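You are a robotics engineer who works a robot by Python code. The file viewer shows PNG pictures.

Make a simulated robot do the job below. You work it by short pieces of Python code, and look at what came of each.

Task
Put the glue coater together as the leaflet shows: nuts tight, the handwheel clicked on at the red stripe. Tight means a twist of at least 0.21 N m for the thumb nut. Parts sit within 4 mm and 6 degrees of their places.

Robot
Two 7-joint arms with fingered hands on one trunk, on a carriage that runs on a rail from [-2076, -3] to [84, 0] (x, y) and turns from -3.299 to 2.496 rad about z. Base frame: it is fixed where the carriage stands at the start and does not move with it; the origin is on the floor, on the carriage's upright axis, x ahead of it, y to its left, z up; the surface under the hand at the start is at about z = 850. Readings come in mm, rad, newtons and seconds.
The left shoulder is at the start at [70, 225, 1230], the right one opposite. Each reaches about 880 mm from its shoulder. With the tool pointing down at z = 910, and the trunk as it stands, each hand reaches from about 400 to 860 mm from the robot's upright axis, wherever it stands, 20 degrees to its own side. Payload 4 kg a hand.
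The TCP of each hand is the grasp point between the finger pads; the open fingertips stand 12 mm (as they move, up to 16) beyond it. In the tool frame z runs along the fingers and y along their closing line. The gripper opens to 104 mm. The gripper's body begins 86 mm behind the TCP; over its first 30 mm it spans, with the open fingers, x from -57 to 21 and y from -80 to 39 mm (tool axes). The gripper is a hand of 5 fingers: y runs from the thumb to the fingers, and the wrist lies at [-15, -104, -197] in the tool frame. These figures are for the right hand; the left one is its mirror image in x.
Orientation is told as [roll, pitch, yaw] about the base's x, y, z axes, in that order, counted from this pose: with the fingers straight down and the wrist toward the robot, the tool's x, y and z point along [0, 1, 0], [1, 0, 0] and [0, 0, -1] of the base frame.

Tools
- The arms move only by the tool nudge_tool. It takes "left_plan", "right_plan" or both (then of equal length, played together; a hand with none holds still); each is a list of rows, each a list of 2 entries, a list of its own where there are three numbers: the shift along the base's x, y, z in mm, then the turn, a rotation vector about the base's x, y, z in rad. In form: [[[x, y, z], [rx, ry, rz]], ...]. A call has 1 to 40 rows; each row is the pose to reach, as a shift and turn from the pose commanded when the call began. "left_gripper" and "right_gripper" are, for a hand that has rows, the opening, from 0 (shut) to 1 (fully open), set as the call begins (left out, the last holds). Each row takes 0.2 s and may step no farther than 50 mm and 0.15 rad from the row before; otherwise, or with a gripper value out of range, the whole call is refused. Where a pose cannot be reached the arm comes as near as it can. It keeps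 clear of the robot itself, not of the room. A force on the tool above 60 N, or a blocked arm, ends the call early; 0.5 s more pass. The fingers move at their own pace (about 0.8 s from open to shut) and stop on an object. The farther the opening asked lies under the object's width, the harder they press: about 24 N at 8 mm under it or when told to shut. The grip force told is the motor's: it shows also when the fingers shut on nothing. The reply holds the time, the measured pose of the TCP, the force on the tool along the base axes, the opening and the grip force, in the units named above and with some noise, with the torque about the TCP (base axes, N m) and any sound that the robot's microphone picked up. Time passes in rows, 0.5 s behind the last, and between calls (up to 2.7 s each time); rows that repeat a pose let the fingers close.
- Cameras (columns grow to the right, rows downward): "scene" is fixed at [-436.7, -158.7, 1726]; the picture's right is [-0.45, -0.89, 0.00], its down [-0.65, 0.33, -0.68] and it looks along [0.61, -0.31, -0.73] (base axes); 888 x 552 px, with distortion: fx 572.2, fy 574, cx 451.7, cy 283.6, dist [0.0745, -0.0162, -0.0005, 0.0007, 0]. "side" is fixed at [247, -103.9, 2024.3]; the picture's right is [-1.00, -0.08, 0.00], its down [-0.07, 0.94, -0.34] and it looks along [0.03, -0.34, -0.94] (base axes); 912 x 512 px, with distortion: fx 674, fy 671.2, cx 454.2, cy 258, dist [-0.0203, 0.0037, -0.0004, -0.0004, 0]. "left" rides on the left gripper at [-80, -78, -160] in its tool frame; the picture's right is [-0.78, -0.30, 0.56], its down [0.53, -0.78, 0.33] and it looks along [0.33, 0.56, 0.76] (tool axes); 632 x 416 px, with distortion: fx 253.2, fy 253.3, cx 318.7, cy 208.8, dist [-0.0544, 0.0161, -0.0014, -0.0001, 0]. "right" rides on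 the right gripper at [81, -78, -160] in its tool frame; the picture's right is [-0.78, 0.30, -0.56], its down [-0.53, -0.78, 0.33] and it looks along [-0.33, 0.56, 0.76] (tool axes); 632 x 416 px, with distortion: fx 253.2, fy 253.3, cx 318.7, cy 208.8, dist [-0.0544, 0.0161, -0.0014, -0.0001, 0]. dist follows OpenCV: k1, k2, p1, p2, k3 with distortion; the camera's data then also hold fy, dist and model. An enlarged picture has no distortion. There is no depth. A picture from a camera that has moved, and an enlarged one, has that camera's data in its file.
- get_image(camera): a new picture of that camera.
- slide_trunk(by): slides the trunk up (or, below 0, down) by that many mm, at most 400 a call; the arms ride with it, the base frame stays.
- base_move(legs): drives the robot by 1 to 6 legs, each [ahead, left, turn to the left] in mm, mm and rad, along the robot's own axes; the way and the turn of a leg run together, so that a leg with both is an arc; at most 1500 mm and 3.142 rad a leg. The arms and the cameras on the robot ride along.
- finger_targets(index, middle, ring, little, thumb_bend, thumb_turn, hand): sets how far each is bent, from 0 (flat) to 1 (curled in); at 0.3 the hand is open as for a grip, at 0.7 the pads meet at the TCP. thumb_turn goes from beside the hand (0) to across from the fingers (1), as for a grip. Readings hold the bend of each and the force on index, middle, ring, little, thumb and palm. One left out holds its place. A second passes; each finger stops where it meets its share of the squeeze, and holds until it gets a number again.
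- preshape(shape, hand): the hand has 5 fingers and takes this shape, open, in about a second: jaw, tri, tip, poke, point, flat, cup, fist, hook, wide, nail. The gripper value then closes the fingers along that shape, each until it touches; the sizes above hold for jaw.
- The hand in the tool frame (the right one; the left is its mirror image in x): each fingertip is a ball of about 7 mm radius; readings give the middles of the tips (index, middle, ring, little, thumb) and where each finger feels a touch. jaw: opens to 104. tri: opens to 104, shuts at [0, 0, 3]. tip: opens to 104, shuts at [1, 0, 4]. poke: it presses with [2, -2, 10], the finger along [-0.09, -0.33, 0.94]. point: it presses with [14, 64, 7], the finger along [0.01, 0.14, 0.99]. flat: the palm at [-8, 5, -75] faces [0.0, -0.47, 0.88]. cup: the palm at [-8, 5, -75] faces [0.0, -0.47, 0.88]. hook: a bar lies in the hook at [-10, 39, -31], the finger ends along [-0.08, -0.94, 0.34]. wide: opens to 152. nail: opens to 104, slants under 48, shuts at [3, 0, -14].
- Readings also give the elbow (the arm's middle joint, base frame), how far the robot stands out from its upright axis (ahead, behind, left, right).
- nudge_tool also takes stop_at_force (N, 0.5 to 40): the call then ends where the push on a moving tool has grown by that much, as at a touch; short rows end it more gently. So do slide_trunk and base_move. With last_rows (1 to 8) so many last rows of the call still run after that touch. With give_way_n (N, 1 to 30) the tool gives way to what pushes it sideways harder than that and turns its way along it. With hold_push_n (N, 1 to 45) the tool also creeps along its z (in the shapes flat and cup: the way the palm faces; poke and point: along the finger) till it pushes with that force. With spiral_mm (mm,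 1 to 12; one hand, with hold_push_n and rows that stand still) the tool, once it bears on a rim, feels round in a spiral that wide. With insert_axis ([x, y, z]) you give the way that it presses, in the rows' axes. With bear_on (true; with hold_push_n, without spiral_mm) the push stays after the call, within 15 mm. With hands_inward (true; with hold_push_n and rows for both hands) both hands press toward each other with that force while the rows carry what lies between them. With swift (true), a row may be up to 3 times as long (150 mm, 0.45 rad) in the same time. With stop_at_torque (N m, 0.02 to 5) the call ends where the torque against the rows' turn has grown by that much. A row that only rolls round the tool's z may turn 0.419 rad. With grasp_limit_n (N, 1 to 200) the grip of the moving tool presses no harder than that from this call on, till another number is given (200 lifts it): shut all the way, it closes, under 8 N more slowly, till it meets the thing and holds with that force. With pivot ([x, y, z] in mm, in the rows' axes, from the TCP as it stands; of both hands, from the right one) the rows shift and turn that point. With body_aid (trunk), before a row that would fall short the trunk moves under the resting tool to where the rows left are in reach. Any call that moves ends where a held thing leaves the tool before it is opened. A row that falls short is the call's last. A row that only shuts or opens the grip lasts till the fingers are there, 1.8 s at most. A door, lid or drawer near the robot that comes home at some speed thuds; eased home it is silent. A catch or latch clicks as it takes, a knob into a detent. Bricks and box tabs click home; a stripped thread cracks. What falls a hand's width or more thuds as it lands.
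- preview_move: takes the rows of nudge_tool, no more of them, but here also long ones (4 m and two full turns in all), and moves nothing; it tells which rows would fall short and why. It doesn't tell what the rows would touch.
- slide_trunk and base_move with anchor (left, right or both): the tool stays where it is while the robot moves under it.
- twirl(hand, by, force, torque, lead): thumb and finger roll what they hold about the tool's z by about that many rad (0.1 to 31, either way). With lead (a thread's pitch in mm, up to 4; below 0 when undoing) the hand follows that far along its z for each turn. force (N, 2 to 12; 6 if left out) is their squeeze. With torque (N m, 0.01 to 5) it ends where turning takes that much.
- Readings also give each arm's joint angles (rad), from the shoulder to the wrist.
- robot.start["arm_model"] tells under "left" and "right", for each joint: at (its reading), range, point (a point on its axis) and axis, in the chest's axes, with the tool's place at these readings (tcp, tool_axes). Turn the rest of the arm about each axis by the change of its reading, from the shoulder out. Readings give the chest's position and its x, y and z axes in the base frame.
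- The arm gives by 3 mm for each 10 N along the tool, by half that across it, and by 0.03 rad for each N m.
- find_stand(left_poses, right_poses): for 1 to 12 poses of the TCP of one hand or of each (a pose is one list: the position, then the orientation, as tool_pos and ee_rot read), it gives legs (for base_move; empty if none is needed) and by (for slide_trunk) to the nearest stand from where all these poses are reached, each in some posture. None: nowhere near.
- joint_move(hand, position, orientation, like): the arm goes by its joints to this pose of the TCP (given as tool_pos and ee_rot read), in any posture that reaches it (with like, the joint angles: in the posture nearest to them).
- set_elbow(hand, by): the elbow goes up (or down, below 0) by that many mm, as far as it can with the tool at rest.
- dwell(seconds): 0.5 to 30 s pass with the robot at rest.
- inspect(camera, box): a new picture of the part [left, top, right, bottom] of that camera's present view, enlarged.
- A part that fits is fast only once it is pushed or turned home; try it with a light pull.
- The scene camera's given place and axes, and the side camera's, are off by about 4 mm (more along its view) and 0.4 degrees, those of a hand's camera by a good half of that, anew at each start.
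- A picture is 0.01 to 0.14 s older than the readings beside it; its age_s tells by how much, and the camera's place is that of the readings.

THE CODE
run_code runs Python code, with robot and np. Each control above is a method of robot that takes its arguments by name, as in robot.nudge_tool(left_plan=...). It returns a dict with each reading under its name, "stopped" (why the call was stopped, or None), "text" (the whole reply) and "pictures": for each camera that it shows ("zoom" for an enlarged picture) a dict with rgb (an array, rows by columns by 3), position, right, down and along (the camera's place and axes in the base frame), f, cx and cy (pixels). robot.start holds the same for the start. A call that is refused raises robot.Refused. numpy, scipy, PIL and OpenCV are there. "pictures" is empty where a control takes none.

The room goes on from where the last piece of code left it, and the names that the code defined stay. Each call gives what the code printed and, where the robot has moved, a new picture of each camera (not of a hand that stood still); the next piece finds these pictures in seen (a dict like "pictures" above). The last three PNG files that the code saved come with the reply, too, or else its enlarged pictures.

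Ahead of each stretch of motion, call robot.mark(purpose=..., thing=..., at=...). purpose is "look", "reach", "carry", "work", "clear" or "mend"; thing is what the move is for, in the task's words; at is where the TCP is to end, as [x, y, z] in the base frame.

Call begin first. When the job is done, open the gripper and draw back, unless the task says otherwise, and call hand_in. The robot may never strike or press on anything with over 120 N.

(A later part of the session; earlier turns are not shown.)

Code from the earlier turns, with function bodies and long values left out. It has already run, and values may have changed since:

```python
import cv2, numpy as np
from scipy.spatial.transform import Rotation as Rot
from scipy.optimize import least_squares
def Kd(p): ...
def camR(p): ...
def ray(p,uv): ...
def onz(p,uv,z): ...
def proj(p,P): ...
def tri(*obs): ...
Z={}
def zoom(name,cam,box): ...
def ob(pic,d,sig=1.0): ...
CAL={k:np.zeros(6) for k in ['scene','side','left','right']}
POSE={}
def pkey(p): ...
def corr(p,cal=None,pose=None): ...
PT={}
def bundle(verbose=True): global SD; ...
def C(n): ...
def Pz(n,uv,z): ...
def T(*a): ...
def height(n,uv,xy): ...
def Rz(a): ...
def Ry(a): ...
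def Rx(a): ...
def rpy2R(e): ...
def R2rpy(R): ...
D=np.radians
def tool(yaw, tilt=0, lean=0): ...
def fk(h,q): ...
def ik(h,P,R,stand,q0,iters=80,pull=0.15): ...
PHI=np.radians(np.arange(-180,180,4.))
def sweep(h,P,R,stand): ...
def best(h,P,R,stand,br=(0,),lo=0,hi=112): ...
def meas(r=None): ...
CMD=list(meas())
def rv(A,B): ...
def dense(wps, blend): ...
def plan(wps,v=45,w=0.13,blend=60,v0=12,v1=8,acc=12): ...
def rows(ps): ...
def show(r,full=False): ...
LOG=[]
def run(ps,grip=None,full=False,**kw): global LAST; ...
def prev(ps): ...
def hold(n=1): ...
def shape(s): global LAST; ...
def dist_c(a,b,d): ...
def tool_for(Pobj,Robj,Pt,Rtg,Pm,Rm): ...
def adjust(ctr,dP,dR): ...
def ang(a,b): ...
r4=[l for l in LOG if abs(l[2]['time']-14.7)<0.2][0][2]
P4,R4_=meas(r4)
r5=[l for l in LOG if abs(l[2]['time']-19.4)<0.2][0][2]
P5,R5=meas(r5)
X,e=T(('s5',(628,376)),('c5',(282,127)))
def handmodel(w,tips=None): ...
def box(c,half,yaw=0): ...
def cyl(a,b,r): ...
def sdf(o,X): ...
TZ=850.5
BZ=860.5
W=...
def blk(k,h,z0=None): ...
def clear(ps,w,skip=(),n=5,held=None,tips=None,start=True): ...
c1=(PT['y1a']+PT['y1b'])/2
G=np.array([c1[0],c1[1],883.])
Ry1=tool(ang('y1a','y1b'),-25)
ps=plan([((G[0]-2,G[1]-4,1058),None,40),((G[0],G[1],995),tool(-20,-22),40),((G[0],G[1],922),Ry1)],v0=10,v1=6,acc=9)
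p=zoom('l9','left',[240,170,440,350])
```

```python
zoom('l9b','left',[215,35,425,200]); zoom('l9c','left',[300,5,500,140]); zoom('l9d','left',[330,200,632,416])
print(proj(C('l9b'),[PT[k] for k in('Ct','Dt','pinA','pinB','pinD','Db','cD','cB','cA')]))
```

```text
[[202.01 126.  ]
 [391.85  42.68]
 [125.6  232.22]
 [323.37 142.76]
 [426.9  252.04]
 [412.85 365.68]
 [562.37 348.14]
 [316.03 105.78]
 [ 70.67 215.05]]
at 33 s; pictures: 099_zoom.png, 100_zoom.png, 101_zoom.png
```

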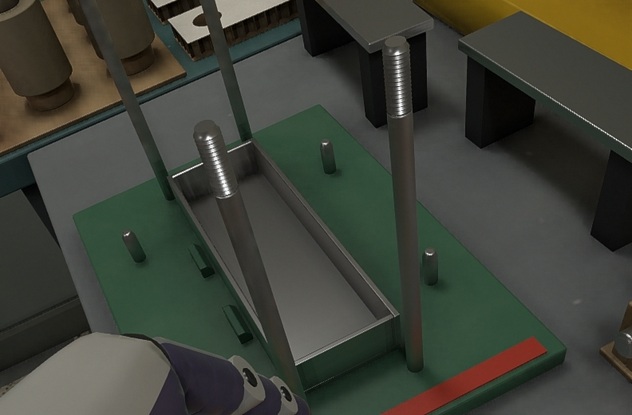

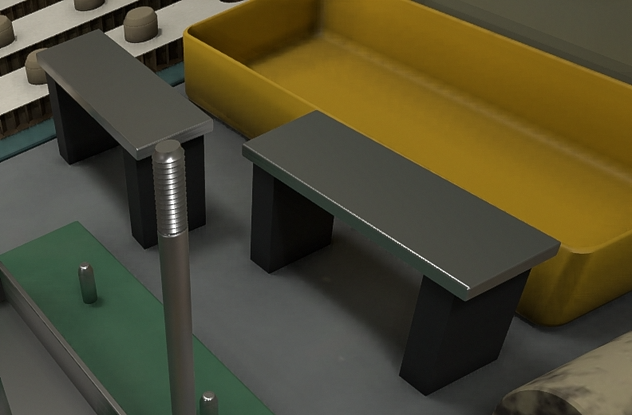

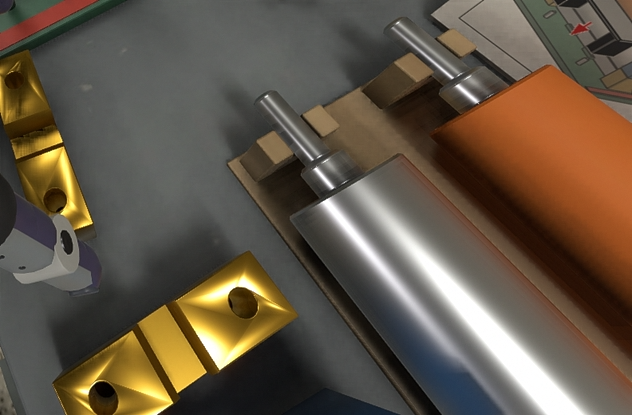

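```python
ob('l9',{'y1a':(265,166),'y1b':(315,313),'cD':(499,7),'cC':(167,178)},1.0)
ob('l9b',{'Ct':(205,127),'Dt':(395,42),'pinA':(127,233),'pinB':(325,141),'pinD':(429,251),'Db':(415,365),'cD':(565,348),'cB':(318,104),'cA':(73,215)},1.0)
ob('l9c',{'Dt':(168,146),'T2a':(243,143),'T2b':(318,110),'T2c':(561,243),'T2d':(470,289),'T1c':(213,119),'T1b':(99,29),'T1a':(35,52),'T1d':(135,150)},1.2)
ob('l9d',{'y2b':(243,302),'y2a':(103,398)},1.0)
bundle(False)
for k in CAL: print(k,CAL[k])
for k in ['At','Bt','Ct','Dt','Ab','y1a','y1b','y2a','y2b','T2a']: print(k,PT[k],SD[k])
print(POSE[pkey(Z['l9'])])
c1=(PT['y1a']+PT['y1b'])/2; print(c1,ang('y1a','y1b'))
```

```text
outlier c_base tr2 [1.45 2.68]
  outlier l2_b cB [-2.13  1.42]
  outlier r_base At [ 2.39 -2.14]
  outlier s6 q2_f- [-4.34 -0.35]
cost 104.9 n 359
scene [-2.61 -0.87  1.05 -3.47 -4.83  1.62]
side [-0.09  1.04 -6.46 -3.6   6.51  3.7 ]
left [ 0.85 -2.46  2.41  2.43 -1.79 -1.16]
right [ 0.13  0.56 -3.11 -1.18 -0.73  2.45]
At [ 574.09 -454.46 1009.1 ] [0.53 0.51 1.35]
Bt [ 574.48 -514.45 1009.12] [0.61 0.52 1.36]
Ct [ 364.41 -454.81 1009.18] [0.43 0.44 1.35]
Dt [ 364.58 -514.77 1009.1 ] [0.44 0.45 1.35]
Ab [ 574.21 -454.49  861.24] [0.54 0.54 1.4 ]
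y1a [ 301.84 -434.23  891.29] [0.41 0.47 1.4 ]
y1b [ 242.5  -425.44  891.28] [0.42 0.48 1.41]
y2a [ 177.51 -409.33  891.26] [0.45 0.49 1.41]
y2b [ 179.96 -469.33  891.27] [0.45 0.49 1.41]
T2a [ 524.95 -640.6   908.12] [0.86 0.76 1.47]
[-0.2  -0.3   0.37 -1.   -0.65  0.4 ]
[ 272.17 -429.83  891.28] -8.43004907289793
at 33 s; pictures: none, as the robot has not moved
```

```python
G=np.array([272.3,-428.6,884.])
r=run(plan([(G,CMD[1])],v=14,acc=5,v0=8,v1=4)); print(r.get('left_touch'))
zoom('l10','left',[240,170,440,350]); print(proj(C('l10'),[PT['y1a'],PT['y1b']]))
```

```text
t 34.1 stop: None | P [ 272.2 -428.5  884.2] dP [-0.1  0.1  0.2] dR(mrad) [-0.37  2.08  1.77] | F [0.3, 0.4, 0.0] T [-0.02, -0.03, -0.02] | w 97.0 gf 0.0 [0.0, 0.0, 0.1, 0.0, 0.1, 0.1]
   > left joints allow a turn about the tool's z of: [3.142, -1.745]
None
[[249.17 115.76]
 [305.86 281.5 ]]
at 34 s; pictures: scene, left, side, 103_zoom.png
```

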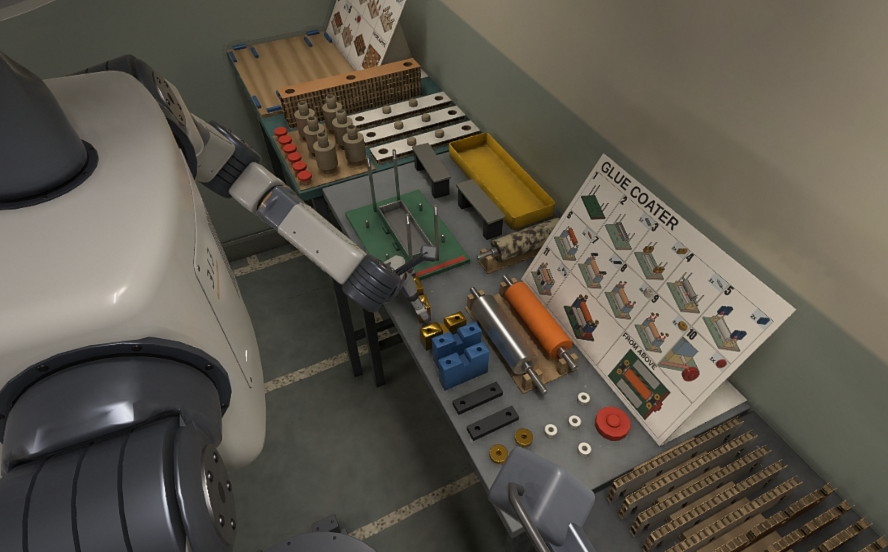

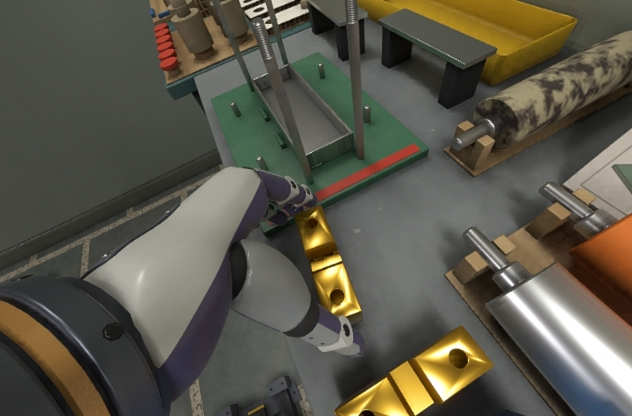

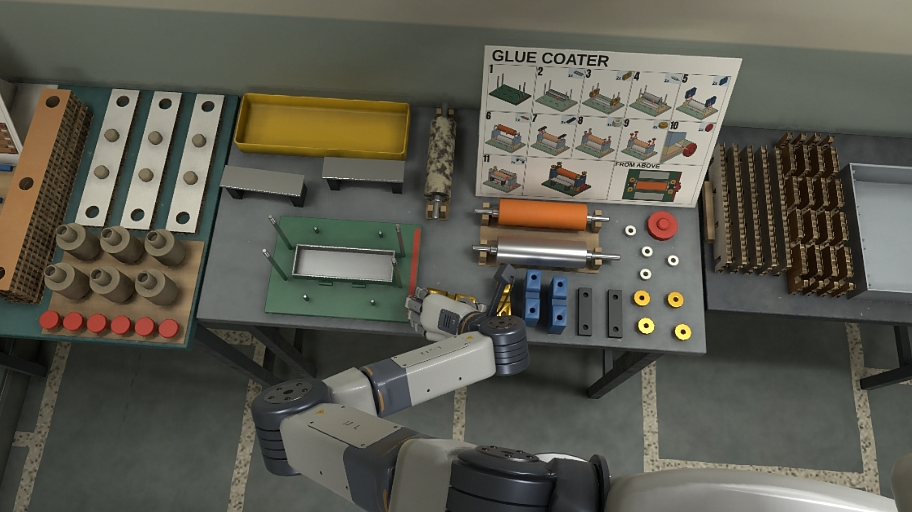

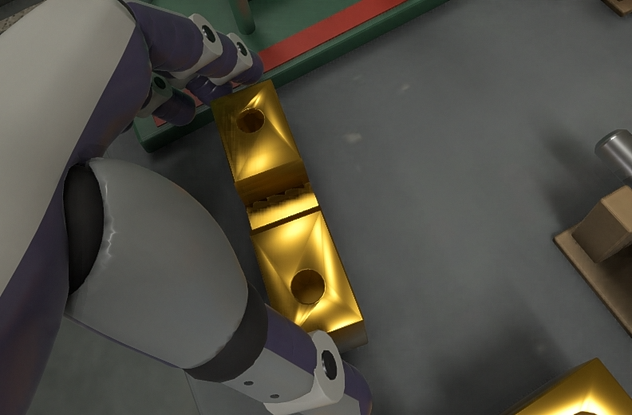

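```python
r=run(hold(1),grip=0.70,full=True); print(r.get('left_touch'))
zoom('l11','left',[260,190,410,335]); print(proj(C('l11'),[PT['y1a'],PT['y1b']]))
```

```text
t 35.2 stop: None | P [ 272.6 -429.1  884.4] dP [ 0.3 -0.5  0.4] dR(mrad) [-0.37  2.08  1.77] | F [-2.4, 0.4, 0.2] T [-0.03, -0.03, -0.03] | w 85.2 gf 24.6 [13.9, 6.0, 0.0, 0.0, 21.9, 0.1]
   > left_mean force: [-1.06, -0.02, 0.06]
   > right_mean force: [-0.03, 0.06, -0.06]
   > left joints allow a turn about the tool's z of: [3.142, -1.745]
   tips [[-5.8, 49.6, 3.6], [10.8, 51.2, 4.1], [26.3, 44.6, -0.2], [43.1, 46.8, -14.5], [0.6, -47.6, 4.0]] bend [0.37, 0.36, 0.41, 0.41, 0.38, 0.99] 
   q [0.208, 0.862, -1.087, 1.916, -0.086, -1.621, 2.763] elbow [441.9, -171.0, 1169.4] chest [-15.2, 0.7, 1400.3]
[[-5.8, 45.1, 1.9], [11.2, 46.6, 4.2], None, None, [-0.2, -42.4, -0.1]]
[[248.58  89.41]
 [319.06 295.14]]
at 35 s; pictures: scene, left, side, 106_zoom.png
```

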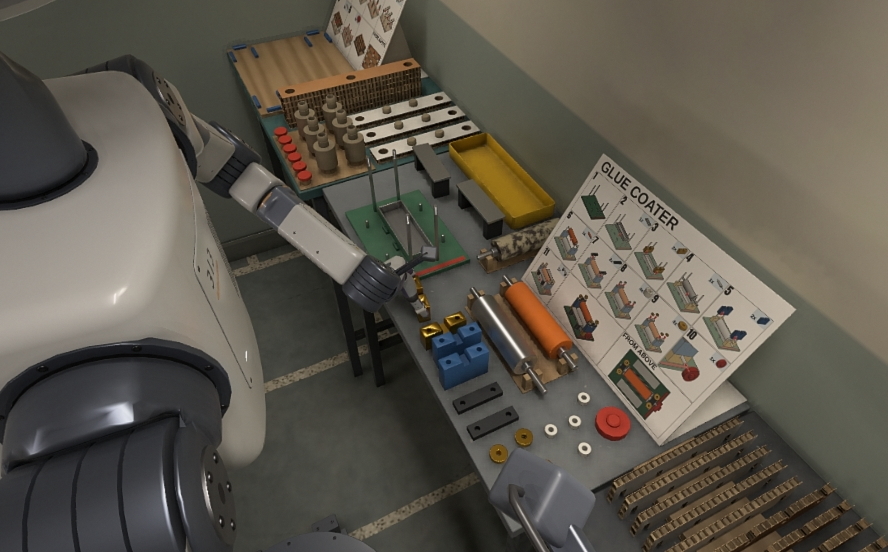

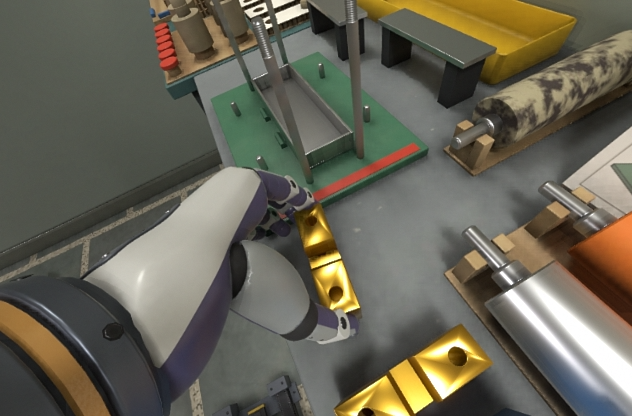

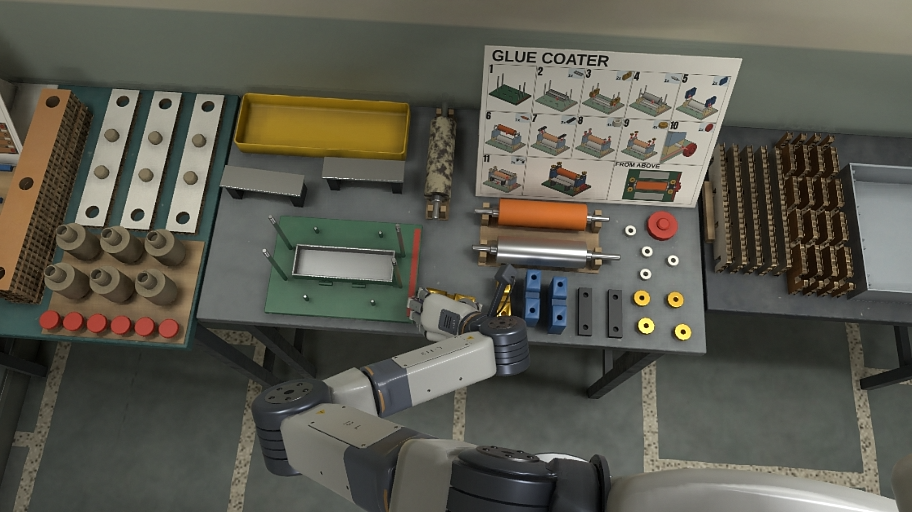

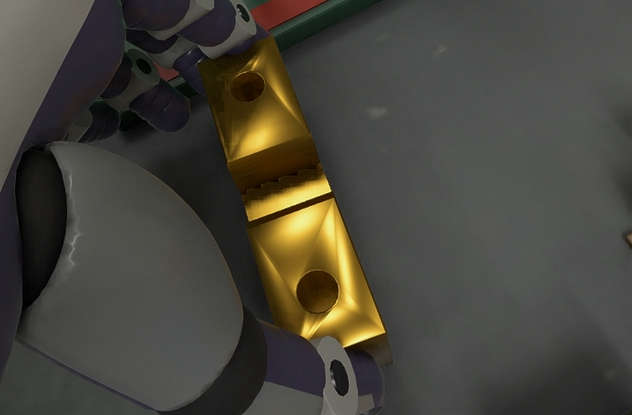

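```python
def camT(n): p=C(n); return np.array(p['position']),camR(p)
def to_cam(n,X): o,R=camT(n); return (np.atleast_2d(X)-o)@R
def from_cam(n,Q): o,R=camT(n); return np.atleast_2d(Q)@R.T+o
def grab_ref(n,ua,ub,ztop,h):
    a,b=Pz(n,ua,ztop),Pz(n,ub,ztop); print('holes',a,b,'spacing',np.linalg.norm(a-b))
    return to_cam(n,[a,b,a-[0,0,h],b-[0,0,h]]),np.array([a,b,a-[0,0,h],b-[0,0,h]])
QH,XH=grab_ref('l11',(247.5,86),(317.5,291.5),891.3,40)   # finger end first
Pm,Rm=meas(); TH=(XH-Pm)@Rm; print(TH)
def place_pose(TH,far,near,zb):
    # tool pose that puts the bottom holes (finger end on 'far') at height zb, upright
    u=TH[2]-TH[3]; u/=np.linalg.norm(u); w=TH[0]+TH[1]-TH[2]-TH[3]; w-=u*(u@w); w/=np.linalg.norm(w)
    U=np.r_[(far-near)[:2],0]; U/=np.linalg.norm(U); Wv=np.array([0,0,1.])
    R=np.array([U,np.cross(Wv,U),Wv]).T@np.array([u,np.cross(w,u),w])
    return np.r_[((far+near)/2)[:2],zb]-R@((TH[2]+TH[3])/2),R
def heldbox(TH,hw=12):
    u=TH[0]-TH[1]; u/=np.linalg.norm(u); c=(TH[2]+TH[3])/2; w=(TH[0]-TH[2]); Hh=np.linalg.norm(w); w/=Hh; v=np.cross(w,u)
    return np.array([np.r_[c+a*u+b*v+z*w,2] for a in np.linspace(-42,42,13) for b in(-10,0,10) for z in(2,Hh/2,Hh-2)])
Pq,Rq=place_pose(TH,PT['Dt'],PT['Ct'],1009.1+7); print(Pq,np.degrees(R2rpy(Rq)))
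del W['y1']
robot.mark(purpose='carry',thing='brass bearing block',at=[float(Pq[0]),float(Pq[1]),894])
P0=CMD[0].copy()
ps=plan([(P0+[0,0,45],CMD[1],30),((P0[0]+5,P0[1]-15,1078),None,60),((Pq[0],Pq[1],1078),Rq,20),(Pq,Rq)],v0=6,v1=4,acc=9)
clear(ps,86,held=heldbox(TH),skip=('bench','base')); prev(ps)
clear([(Pq,Rq),(Pq-[0,0,155],Rq)],88,start=False,n=6)
```

```text
holes [ 303.   -434.43  891.3 ] [ 243.41 -425.5   891.3 ] spacing 60.25245760483094
[[ -3.74  30.84  -5.94]
 [ -3.49 -29.42  -5.92]
 [ 13.19  30.92  30.31]
 [ 13.44 -29.34  30.32]]
[ 365.26 -484.06 1049.2 ] [-25.04   0.11 -89.63]
clearance: studC 7.5 HELD r17 | studD 7.6 HELD r17 | y2 23.9 thumb3 r1 | tray 51.6 index2 r1 | pinC 68.0 middle1 r1
17 rows: every row is in reach
clearance: studD 2.7 index0 r1 | studC 4.5 thumb0 r1 | pinD 9.5 little2 r1 | tray 11.8 little2 r1 | base 14.4 ring2 r1 | bench 24.4 ring2 r1
at 35 s; pictures: scene, side
```

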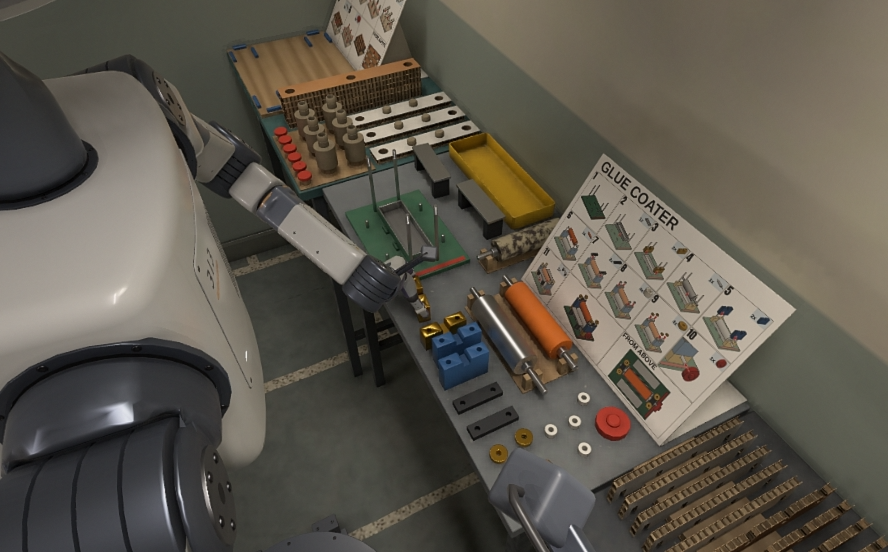

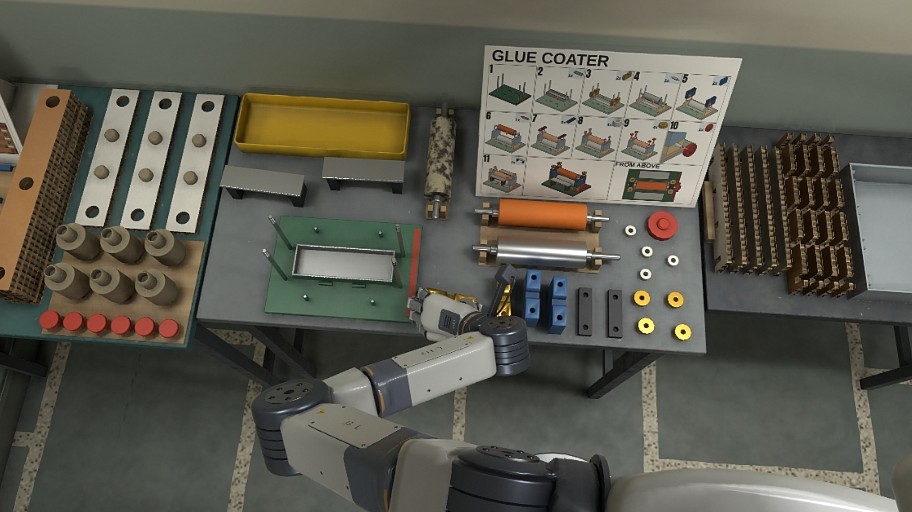

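```python
r=run(ps,full=True)
zoom('l12','left',[260,190,410,335]); print(proj(C('l12'),from_cam('l12',QH)))
print(proj(C('l12'),[PT['Dt'],PT['Ct']]))
zoom('c12','scene',[360,130,480,240]); zoom('l12b','left',[290,200,480,400])
```

```text
t 40.1 stop: None | P [ 365.3 -485.9 1049.2] dP [ 0.04 -1.84  0.  ] dR(mrad) [ 4.01 -0.97  2.31] | F [0.9, -1.0, -6.4] T [0.01, 0.01, 0.02] | w 85.2 gf 24.2 [14.5, 6.2, 0.0, 0.0, 20.7, 0.1]
   > left joints allow a turn about the tool's z of: [1.047, 0.0]
   tips [[-4.9, 49.4, 3.7], [10.8, 51.2, 4.1], [27.5, 44.1, -0.1], [43.7, 45.9, -13.0], [0.6, -47.6, 4.0]] bend [0.37, 0.37, 0.42, 0.42, 0.39, 0.99] 
   q [-0.637, 1.967, -0.293, 1.861, 1.283, 0.199, 0.991] elbow [512.3, -212.0, 1488.7] chest [-13.3, -1.6, 1400.3]
[[247.5   86.  ]
 [317.5  291.5 ]
 [271.94 145.23]
 [334.43 326.62]]
[[269.7  158.89]
 [329.43 337.34]]
at 40 s; pictures: scene, left, side, 111_zoom.png, 112_zoom.png, 113_zoom.png
```

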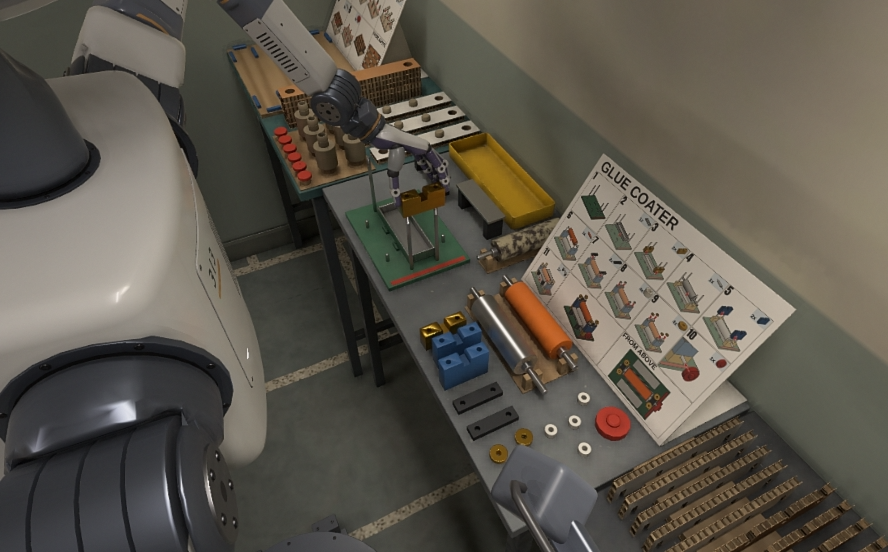

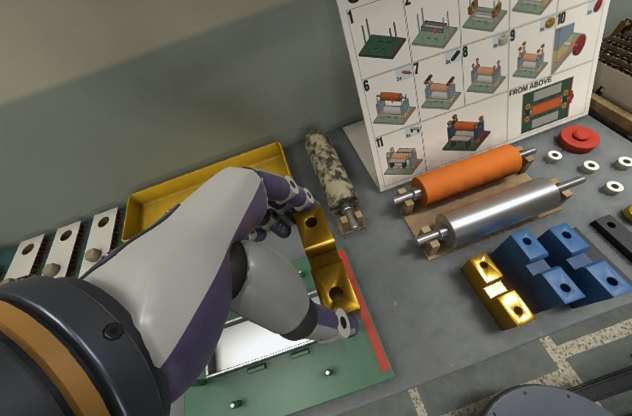

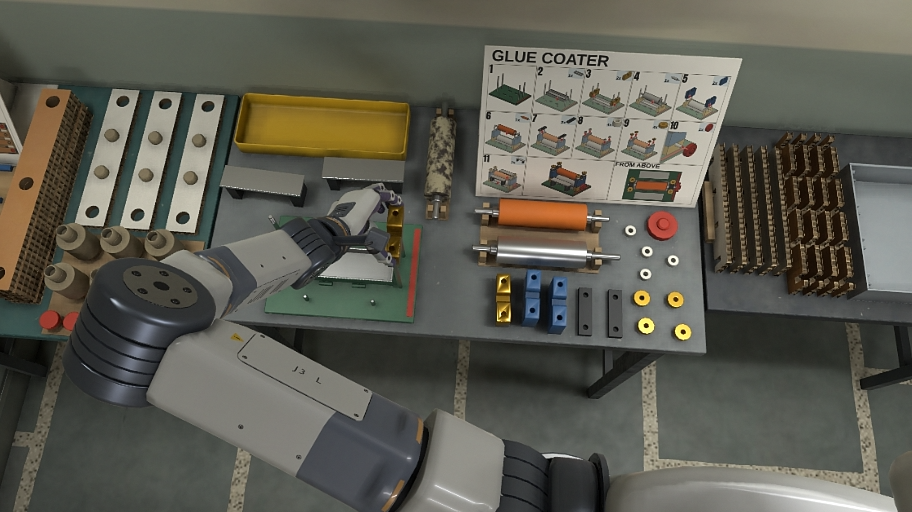

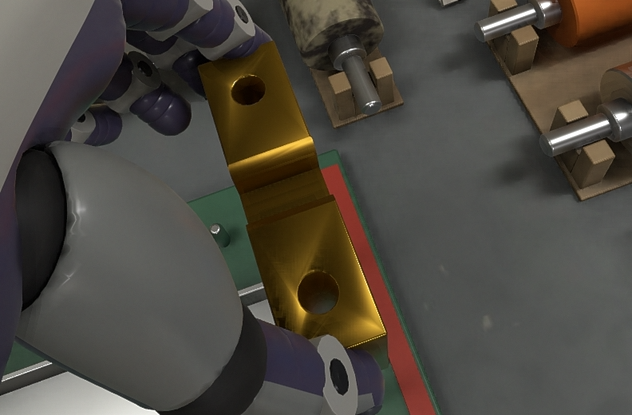

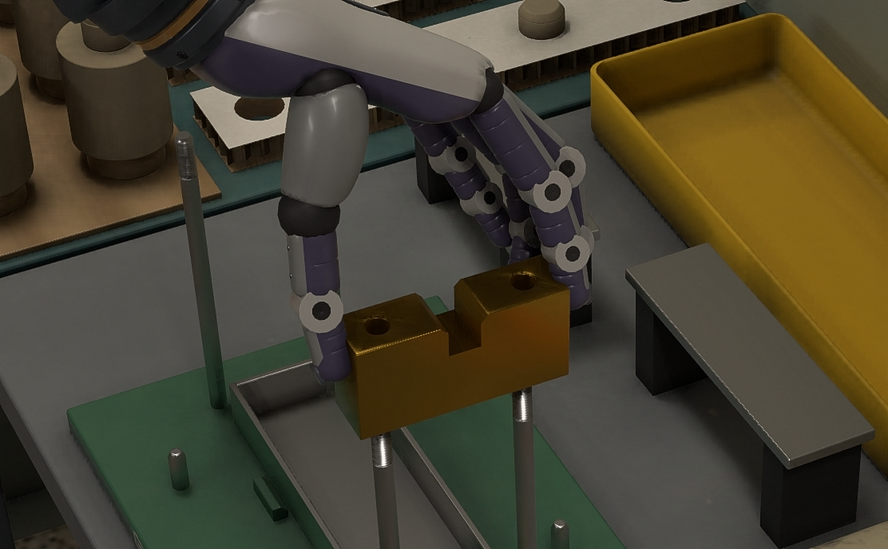

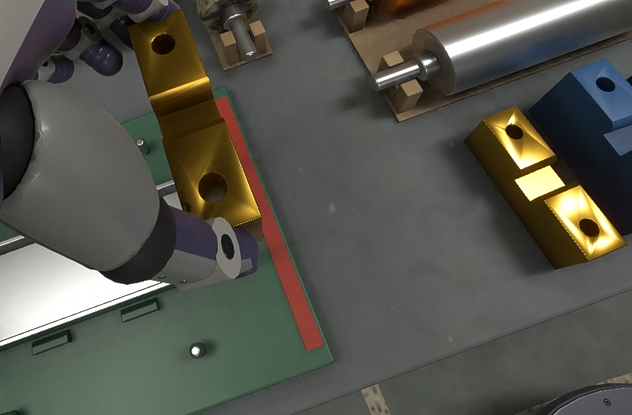

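```python
zoom('s12','side',[330,195,440,290])
ob('l12b',{'pinC':(196,350),'pinD':(140,143),'cC':(333,363),'cD':(223,87),'y2b':(514,131),'y2a':(589,227),'b1b':(606,84)},1.0)
ob('l12',{'pinD':(215,229),'cD':(335,150)},1.0)
bundle(False); print(POSE[pkey(Z['l12'])])
print(proj(C('c12'),[PT['At'],PT['pinA'],PT['pinD'],PT['Ct']-[0,0,25],PT['Dt']-[0,0,25]]))
```

```text
outlier c_base tr2 [1.43 2.7 ]
  outlier l8a cD [-2.4  -0.85]
  outlier r_base At [ 2.42 -2.19]
  outlier s6 q2_f- [-4.21 -0.31]
cost 113.8 n 377
[-0.58  0.09  0.45  0.11 -0.87  0.63]
[[183.91 136.2 ]
 [176.98 451.45]
 [559.08 524.46]
 [384.21 471.21]
 [523.66 425.85]]
at 40 s; pictures: 115_zoom.png
```

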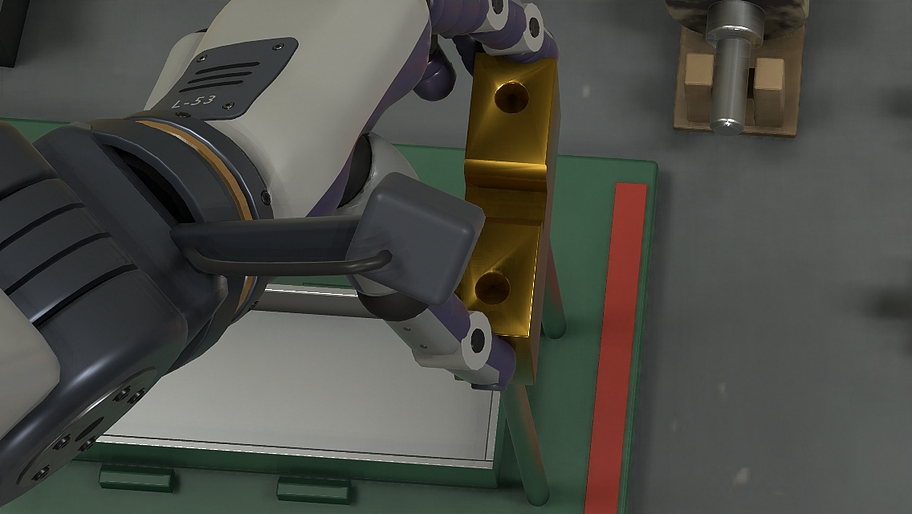

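```python
def fit(obs,x0,prior=None,verbose=True):
    # obs: (pic, model point, uv); pose: position + rotation vector (rad) on top of x0's rotation
    P0_,R0_=x0
    def res(x):
        R=Rot.from_rotvec(x[3:]).as_matrix()@R0_; o=[]
        for n,m,uv in obs:
            X=x[:3]+R@np.array(m,float); c=C(n); d=np.linalg.norm(X-c['position'])
            o.append((proj(c,X)[0]-uv)*d/c['f']/(0.35 if Z[n]['cam']=='left' else 0.5))
        if prior: o.append(x[3:]/D(prior))
        return np.concatenate(o)
    s=least_squares(res,np.r_[P0_,0,0,0.],x_scale=[1,1,1,.02,.02,.02]); R=Rot.from_rotvec(s.x[3:]).as_matrix()@R0_
    if verbose: print('fit',s.x[:3],'rpy',Rot.from_matrix(R).as_euler('xyz',degrees=True),'res',np.round(np.linalg.norm(s.fun[:2*len(obs)].reshape(-1,2),axis=1),1))
    return s.x[:3],R
# block frame = base axes when placed; origin: middle of the top
obs=[('l12',(0,-30,0),(248,89.5)),('l12',(0,30,0),(318.5,292)),('l12',(-12,44,0),(386.5,333)),('l12',(-12,-44,0),(274,40)),('l12',(12,-44,0),(198,66)),
('c12',(0,30,0),(377,326)),('c12',(0,-30,0),(523,281)),('c12',(-12,44,0),(356,353)),('c12',(-12,44,-40),(361,439)),('c12',(-12,-44,0),(570,286)),('c12',(-12,-44,-40),(568,374)),
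('s12',(0,-30,0),(511.5,97)),('s12',(0,30,0),(492.5,288)),('s12',(-12,44,0),(529,336)),('s12',(-12,44,-40),(535,385)),('s12',(-12,-44,0),(556,58)),('s12',(12,-44,0),(476,53))]
Pb,Rb=fit(obs,(np.array([364.5,-485,1056.]),np.eye(3)))
print([Pb+Rb@np.array([0,s,-40]) for s in(30,-30)],PT['Ct'],PT['Dt']); print(from_cam('l12',QH))
```

```text
fit [ 363.69 -485.96 1056.31] rpy [ 1.26 -0.94  0.47] res [1.  1.7 0.4 2.1 2.2 0.8 0.8 1.1 1.8 3.1 1.1 1.5 1.  1.4 2.  1.5 0.6]
[array([ 364.08, -455.08, 1016.98]), array([ 364.59, -515.07, 1015.67])] [ 364.18 -454.58 1010.43] [ 364.36 -514.53 1010.35]
[[ 363.4  -516.33 1056.68]
 [ 363.08 -456.08 1056.69]
 [ 363.42 -516.32 1016.68]
 [ 363.1  -456.07 1016.69]]
at 40 s; pictures: none, as the robot has not moved
```

```python
P1,R1=adjust((364,-485.4,1016.3),(0.4,0.8,0),Rx(D(-1.3))@Ry(D(0.6))@Rz(D(-0.3)))
r=run([(P1+[0,0,-d],R1) for d in (1,4,8,12,17,22,27,32)],stop_at_force=5,full=True)
zoom('l13','left',[260,190,410,335]); zoom('c13','scene',[360,130,480,240])
```

```text
(resync; short of aim by [-1.09 -0.53 -7.75] )
t 42.3 stop: stopped in row 8 (left hand): the force on the tool changed by as much as was asked; the commanded pose now lies on the row's line, as far along as the tool got | P [ 367.1 -482.  1024.9] dP [0. 0. 0.] dR(mrad) [-0.32 -0.5   0.58] | F [-0.7, -1.7, -7.0] T [-0.03, -0.01, 0.0] | w 85.5 gf 24.2 [15.8, 7.4, 0.0, 0.0, 20.9, 0.1]
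   > left joints allow a turn about the tool's z of: [0.698, -2.793]
   > stopped in row 8 (left hand): the force on the tool changed by as much as was asked; the commanded pose now lies on the row's line, as far along as the tool got
   tips [[-5.1, 50.1, 4.3], [10.8, 51.2, 4.1], [27.5, 44.1, -0.1], [43.7, 45.9, -13.0], [0.5, -45.9, 3.6]] bend [0.37, 0.36, 0.42, 0.42, 0.39, 0.99] 
   q [-0.724, 1.868, -0.201, 1.822, 1.236, 0.187, 0.951] elbow [521.7, -201.9, 1459.2] chest [-13.4, -0.4, 1397.7]
at 42 s; pictures: scene, left, side, 117_zoom.png, 118_zoom.png
```

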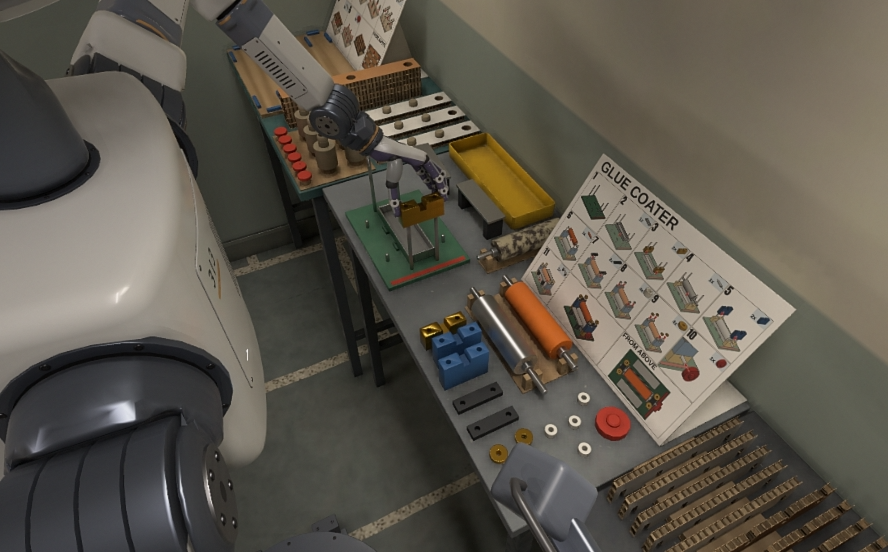

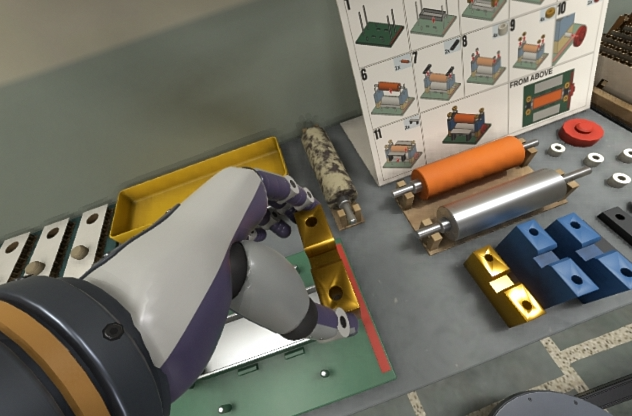

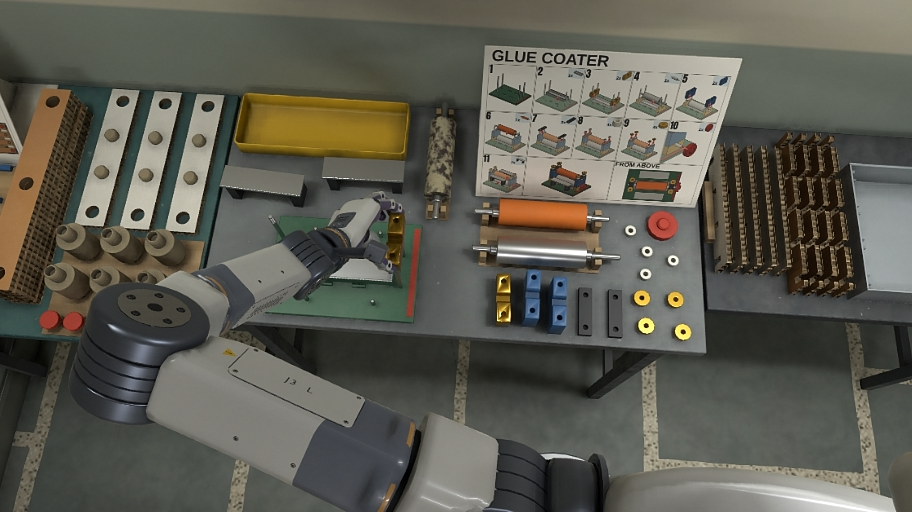

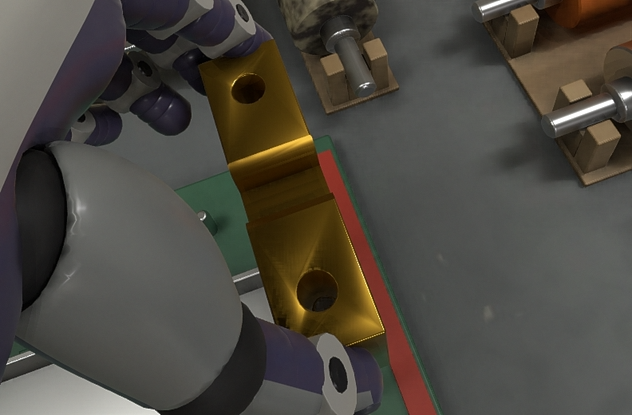

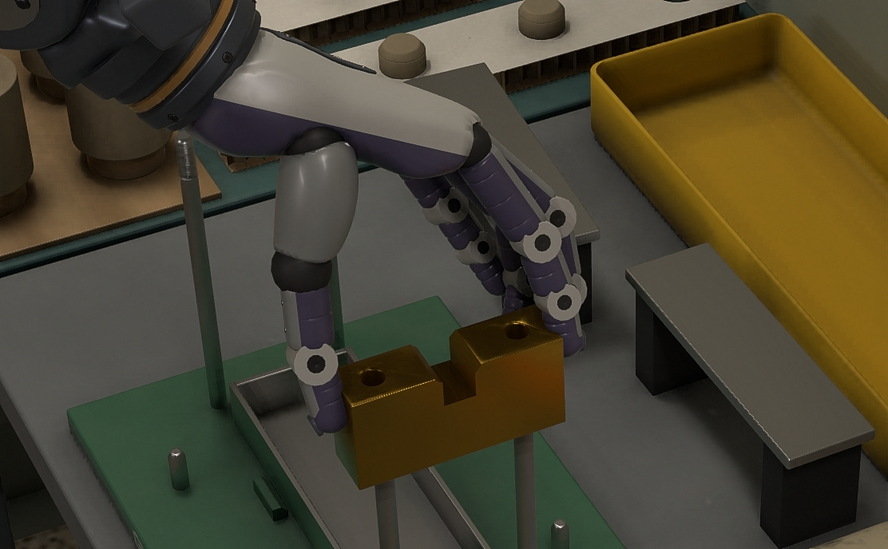

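```python
P1=CMD[0]+[-0.8,-1.3,0]
r=run(plan([(P1+[0,0,-12],CMD[1]),(np.r_[P1[:2],904],CMD[1])],v=20,acc=5,v0=6,v1=4),full=True)
zoom('l14','left',[260,170,460,350]); zoom('c14','scene',[345,180,485,305])
```

```text
t 44.4 stop: None | P [ 366.3 -484.   972.7] dP [ 0.  -0.7 68.7] dR(mrad) [ 1.68 -4.5  -0.34] | F [-1.0, 1.4, -6.1] T [0.09, -0.02, 0.0] | w 85.5 gf 24.0 [14.0, 6.2, 0.0, 0.0, 22.6, 0.0]
   > left hand out of reach, approached as far as the arm can: row 5 (row 5: joint 1 at its end (1 is at the shoulder); short by 20.0 mm and 0.0 rad)
   > left joints allow a turn about the tool's z of: [0.0, -0.873]
   tips [[-5.1, 50.1, 4.3], [10.8, 51.2, 4.1], [27.5, 44.1, -0.1], [43.7, 45.9, -13.0], [0.5, -45.9, 3.6]] bend [0.37, 0.36, 0.42, 0.42, 0.37, 0.99] 
   q [-1.176, 2.0, 0.024, 1.703, 1.574, 0.4, 0.703] elbow [494.8, -257.5, 1439.5] chest [-13.1, -0.7, 1404.2]
at 44 s; pictures: scene, left, side, 121_zoom.png, 122_zoom.png
```

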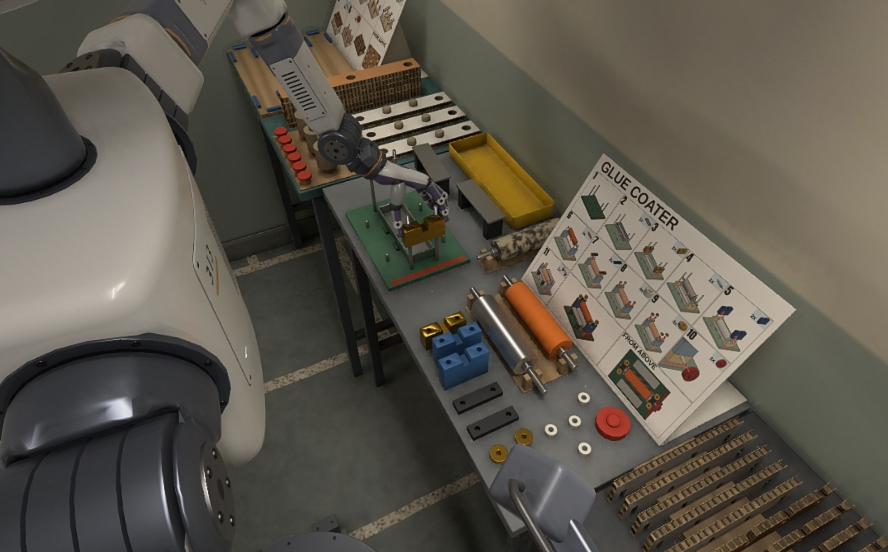

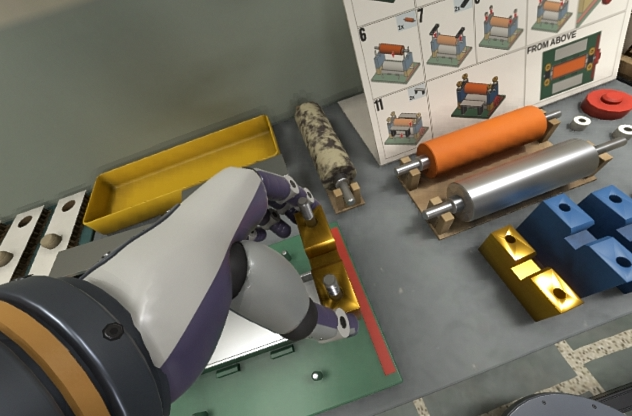

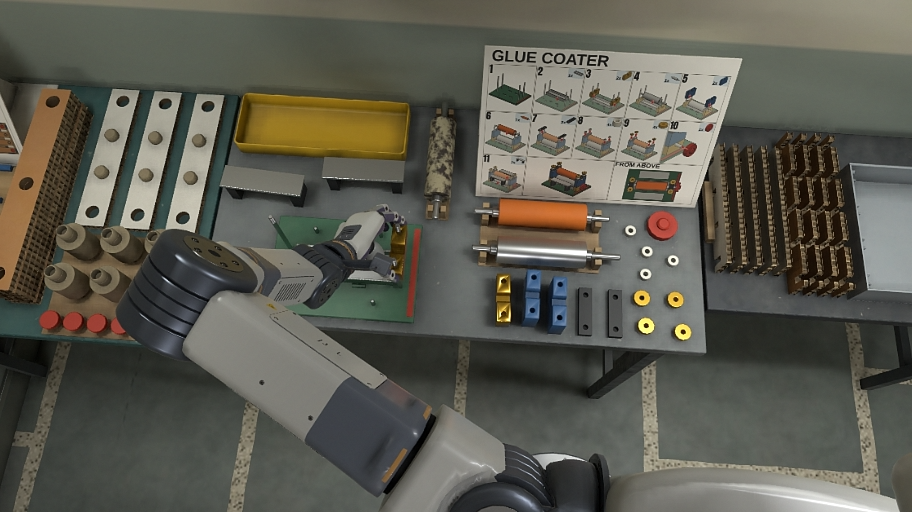

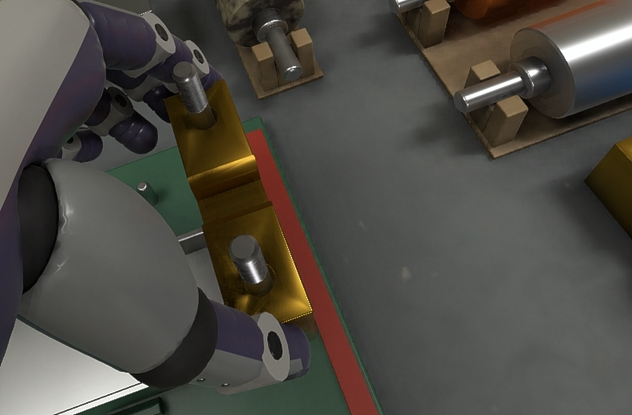

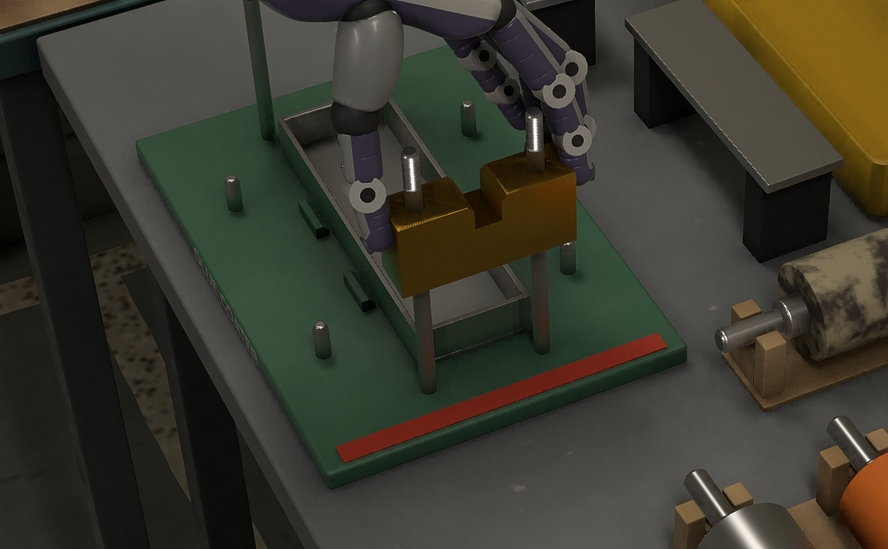

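```python
CMD[0]=np.r_[CMD[0][:2],meas()[0][2]]
ST=(-14,-1.665,1400)
def manifold(P,R,st=None,lo=-12,hi=150,step=3):
    q,m,el=sweep('left',P,R,st or ST)
    for i in range(len(PHI)):
        a=np.degrees(PHI[i])
        if lo<=a<=hi and i%step==0: print(f'{a:.0f} elbow',el[i].round(0),'b0',q[0,i],f'{m[0,i].min():.2f}','| b1',q[1,i][4:],f'{m[1,i].min():.2f}')
manifold(*CMD,(-14,-1.665,1404),lo=20,step=2); print(); manifold(np.r_[CMD[0][:2],894],CMD[1],lo=20,step=2)
```

```text
20 elbow [ 317.  -97. 1083.] b0 [-0.07  0.31  0.63  1.7   0.94 -1.36 -0.31] 0.65 | b1 [-2.2   1.36  2.83] 0.17
28 elbow [ 344.  -82. 1094.] b0 [-0.13  0.39  0.55  1.7   1.01 -1.27 -0.25] 0.74 | b1 [-2.13  1.27  2.89] 0.11
36 elbow [ 371.  -70. 1108.] b0 [-0.18  0.48  0.48  1.7   1.08 -1.17 -0.19] 0.82 | b1 [-2.06  1.17  2.95] 0.05
44 elbow [ 398.  -62. 1126.] b0 [-0.23  0.57  0.41  1.7   1.15 -1.08 -0.14] 0.82 | b1 [-1.99  1.08  3.  ] -0.00
52 elbow [ 423.  -57. 1146.] b0 [-0.28  0.67  0.34  1.7   1.21 -0.98 -0.09] 0.82 | b1 [-1.93  0.98  3.05] -0.05
60 elbow [ 447.  -56. 1168.] b0 [-0.32  0.76  0.27  1.7   1.28 -0.88 -0.05] 0.82 | b1 [-1.87  0.88  3.09] -0.09
68 elbow [ 468.  -59. 1192.] b0 [-0.35  0.86  0.2   1.7   1.34 -0.77 -0.01] 0.80 | b1 [-1.8   0.77  3.13] -0.13
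76 elbow [ 488.  -65. 1218.] b0 [-0.38  0.96  0.13  1.7   1.4  -0.67  0.02] 0.77 | b1 [-1.74  0.67 -3.12] -0.12
84 elbow [ 504.  -74. 1245.] b0 [-0.4   1.06  0.05  1.7   1.47 -0.56  0.05] 0.76 | b1 [-1.67  0.56 -3.09] -0.09
92 elbow [ 517.  -87. 1272.] b0 [-0.4   1.17 -0.05  1.7   1.55 -0.45  0.06] 0.76 | b1 [-1.59  0.45 -3.08] -0.08
100 elbow [ 527. -102. 1299.] b0 [-0.36  1.27 -0.18  1.7   1.65 -0.35  0.05] 0.79 | b1 [-1.49  0.35 -3.09] -0.09
108 elbow [ 533. -121. 1325.] b0 [-0.25  1.36 -0.38  1.7   1.79 -0.24 -0.  ] 0.82 | b1 [-1.35  0.24  3.14] -0.14
116 elbow [ 536. -142. 1350.] b0 [ 0.1   1.45 -0.83  1.7   2.08 -0.14 -0.2 ] 0.79 | b1 [-1.06  0.14  2.94] 0.07
124 elbow [ 535. -164. 1373.] b0 [ 1.05  1.47 -1.86  1.7   3.04 -0.07 -1.09] -0.18 | b1 [-0.1   0.07  2.05] 0.70
132 elbow [ 530. -189. 1394.] b0 [ 1.68  1.41 -2.59  1.7  -2.14 -0.13 -2.1 ] -0.02 | b1 [1.   0.13 1.04] -0.02
140 elbow [ 521. -214. 1413.] b0 [ 1.88  1.32 -2.88  1.7  -1.81 -0.23 -2.34] -0.31 | b1 [1.33 0.23 0.8 ] -0.31
148 elbow [ 509. -240. 1429.] b0 [ 1.94  1.22 -3.03  1.7  -1.66 -0.33 -2.41] -0.47 | b1 [1.48 0.33 0.73] -0.47

20 elbow [ 306.  -97. 1075.] b0 [-0.06  0.27  0.6   1.49  0.96 -1.2  -0.48] 0.68 | b1 [-2.18  1.2   2.66] 0.34
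28 elbow [ 331.  -85. 1084.] b0 [-0.11  0.35  0.51  1.49  1.04 -1.12 -0.42] 0.75 | b1 [-2.11  1.12  2.72] 0.28
36 elbow [ 356.  -75. 1096.] b0 [-0.16  0.43  0.42  1.49  1.11 -1.04 -0.37] 0.84 | b1 [-2.03  1.04  2.77] 0.23
44 elbow [ 381.  -69. 1110.] b0 [-0.2   0.52  0.33  1.49  1.19 -0.95 -0.32] 0.92 | b1 [-1.96  0.95  2.82] 0.18
52 elbow [ 405.  -67. 1126.] b0 [-0.23  0.61  0.24  1.49  1.26 -0.86 -0.28] 0.93 | b1 [-1.88  0.86  2.86] 0.14
60 elbow [ 427.  -67. 1144.] b0 [-0.25  0.7   0.15  1.49  1.33 -0.76 -0.25] 0.90 | b1 [-1.81  0.76  2.9 ] 0.11
68 elbow [ 448.  -71. 1164.] b0 [-0.26  0.79  0.06  1.49  1.41 -0.67 -0.22] 0.89 | b1 [-1.73  0.67  2.93] 0.08
76 elbow [ 467.  -79. 1185.] b0 [-0.26  0.88 -0.05  1.49  1.5  -0.57 -0.2 ] 0.89 | b1 [-1.64  0.57  2.94] 0.06
84 elbow [ 484.  -89. 1207.] b0 [-0.25  0.97 -0.17  1.49  1.59 -0.47 -0.19] 0.91 | b1 [-1.55  0.47  2.95] 0.05
92 elbow [ 497. -102. 1229.] b0 [-0.2   1.06 -0.31  1.49  1.71 -0.38 -0.21] 0.95 | b1 [-1.43  0.38  2.93] 0.07
100 elbow [ 508. -118. 1250.] b0 [-0.13  1.15 -0.48  1.49  1.87 -0.28 -0.28] 0.99 | b1 [-1.27  0.28  2.87] 0.14
108 elbow [ 516. -137. 1272.] b0 [ 0.01  1.22 -0.71  1.49  2.14 -0.19 -0.45] 0.72 | b1 [-1.    0.19  2.69] 0.31
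116 elbow [ 520. -157. 1292.] b0 [ 0.24  1.28 -1.03  1.49  2.7  -0.13 -0.91] 0.16 | b1 [-0.44  0.13  2.23] 0.77
124 elbow [ 520. -179. 1311.] b0 [ 0.56  1.31 -1.45  1.49 -2.71 -0.13 -1.7 ] 0.16 | b1 [0.44 0.13 1.45] 1.02
132 elbow [ 517. -203. 1328.] b0 [ 0.91  1.3  -1.89  1.49 -2.15 -0.19 -2.16] 0.67 | b1 [0.99 0.19 0.98] 0.67
140 elbow [ 511. -227. 1343.] b0 [ 1.19  1.26 -2.27  1.49 -1.87 -0.28 -2.34] 0.30 | b1 [1.27 0.28 0.8 ] 0.30
148 elbow [ 501. -251. 1356.] b0 [ 1.37  1.19 -2.54  1.49 -1.71 -0.38 -2.4 ] 0.02 | b1 [1.43 0.38 0.74] 0.02
at 44 s; pictures: none, as the robot has not moved
```

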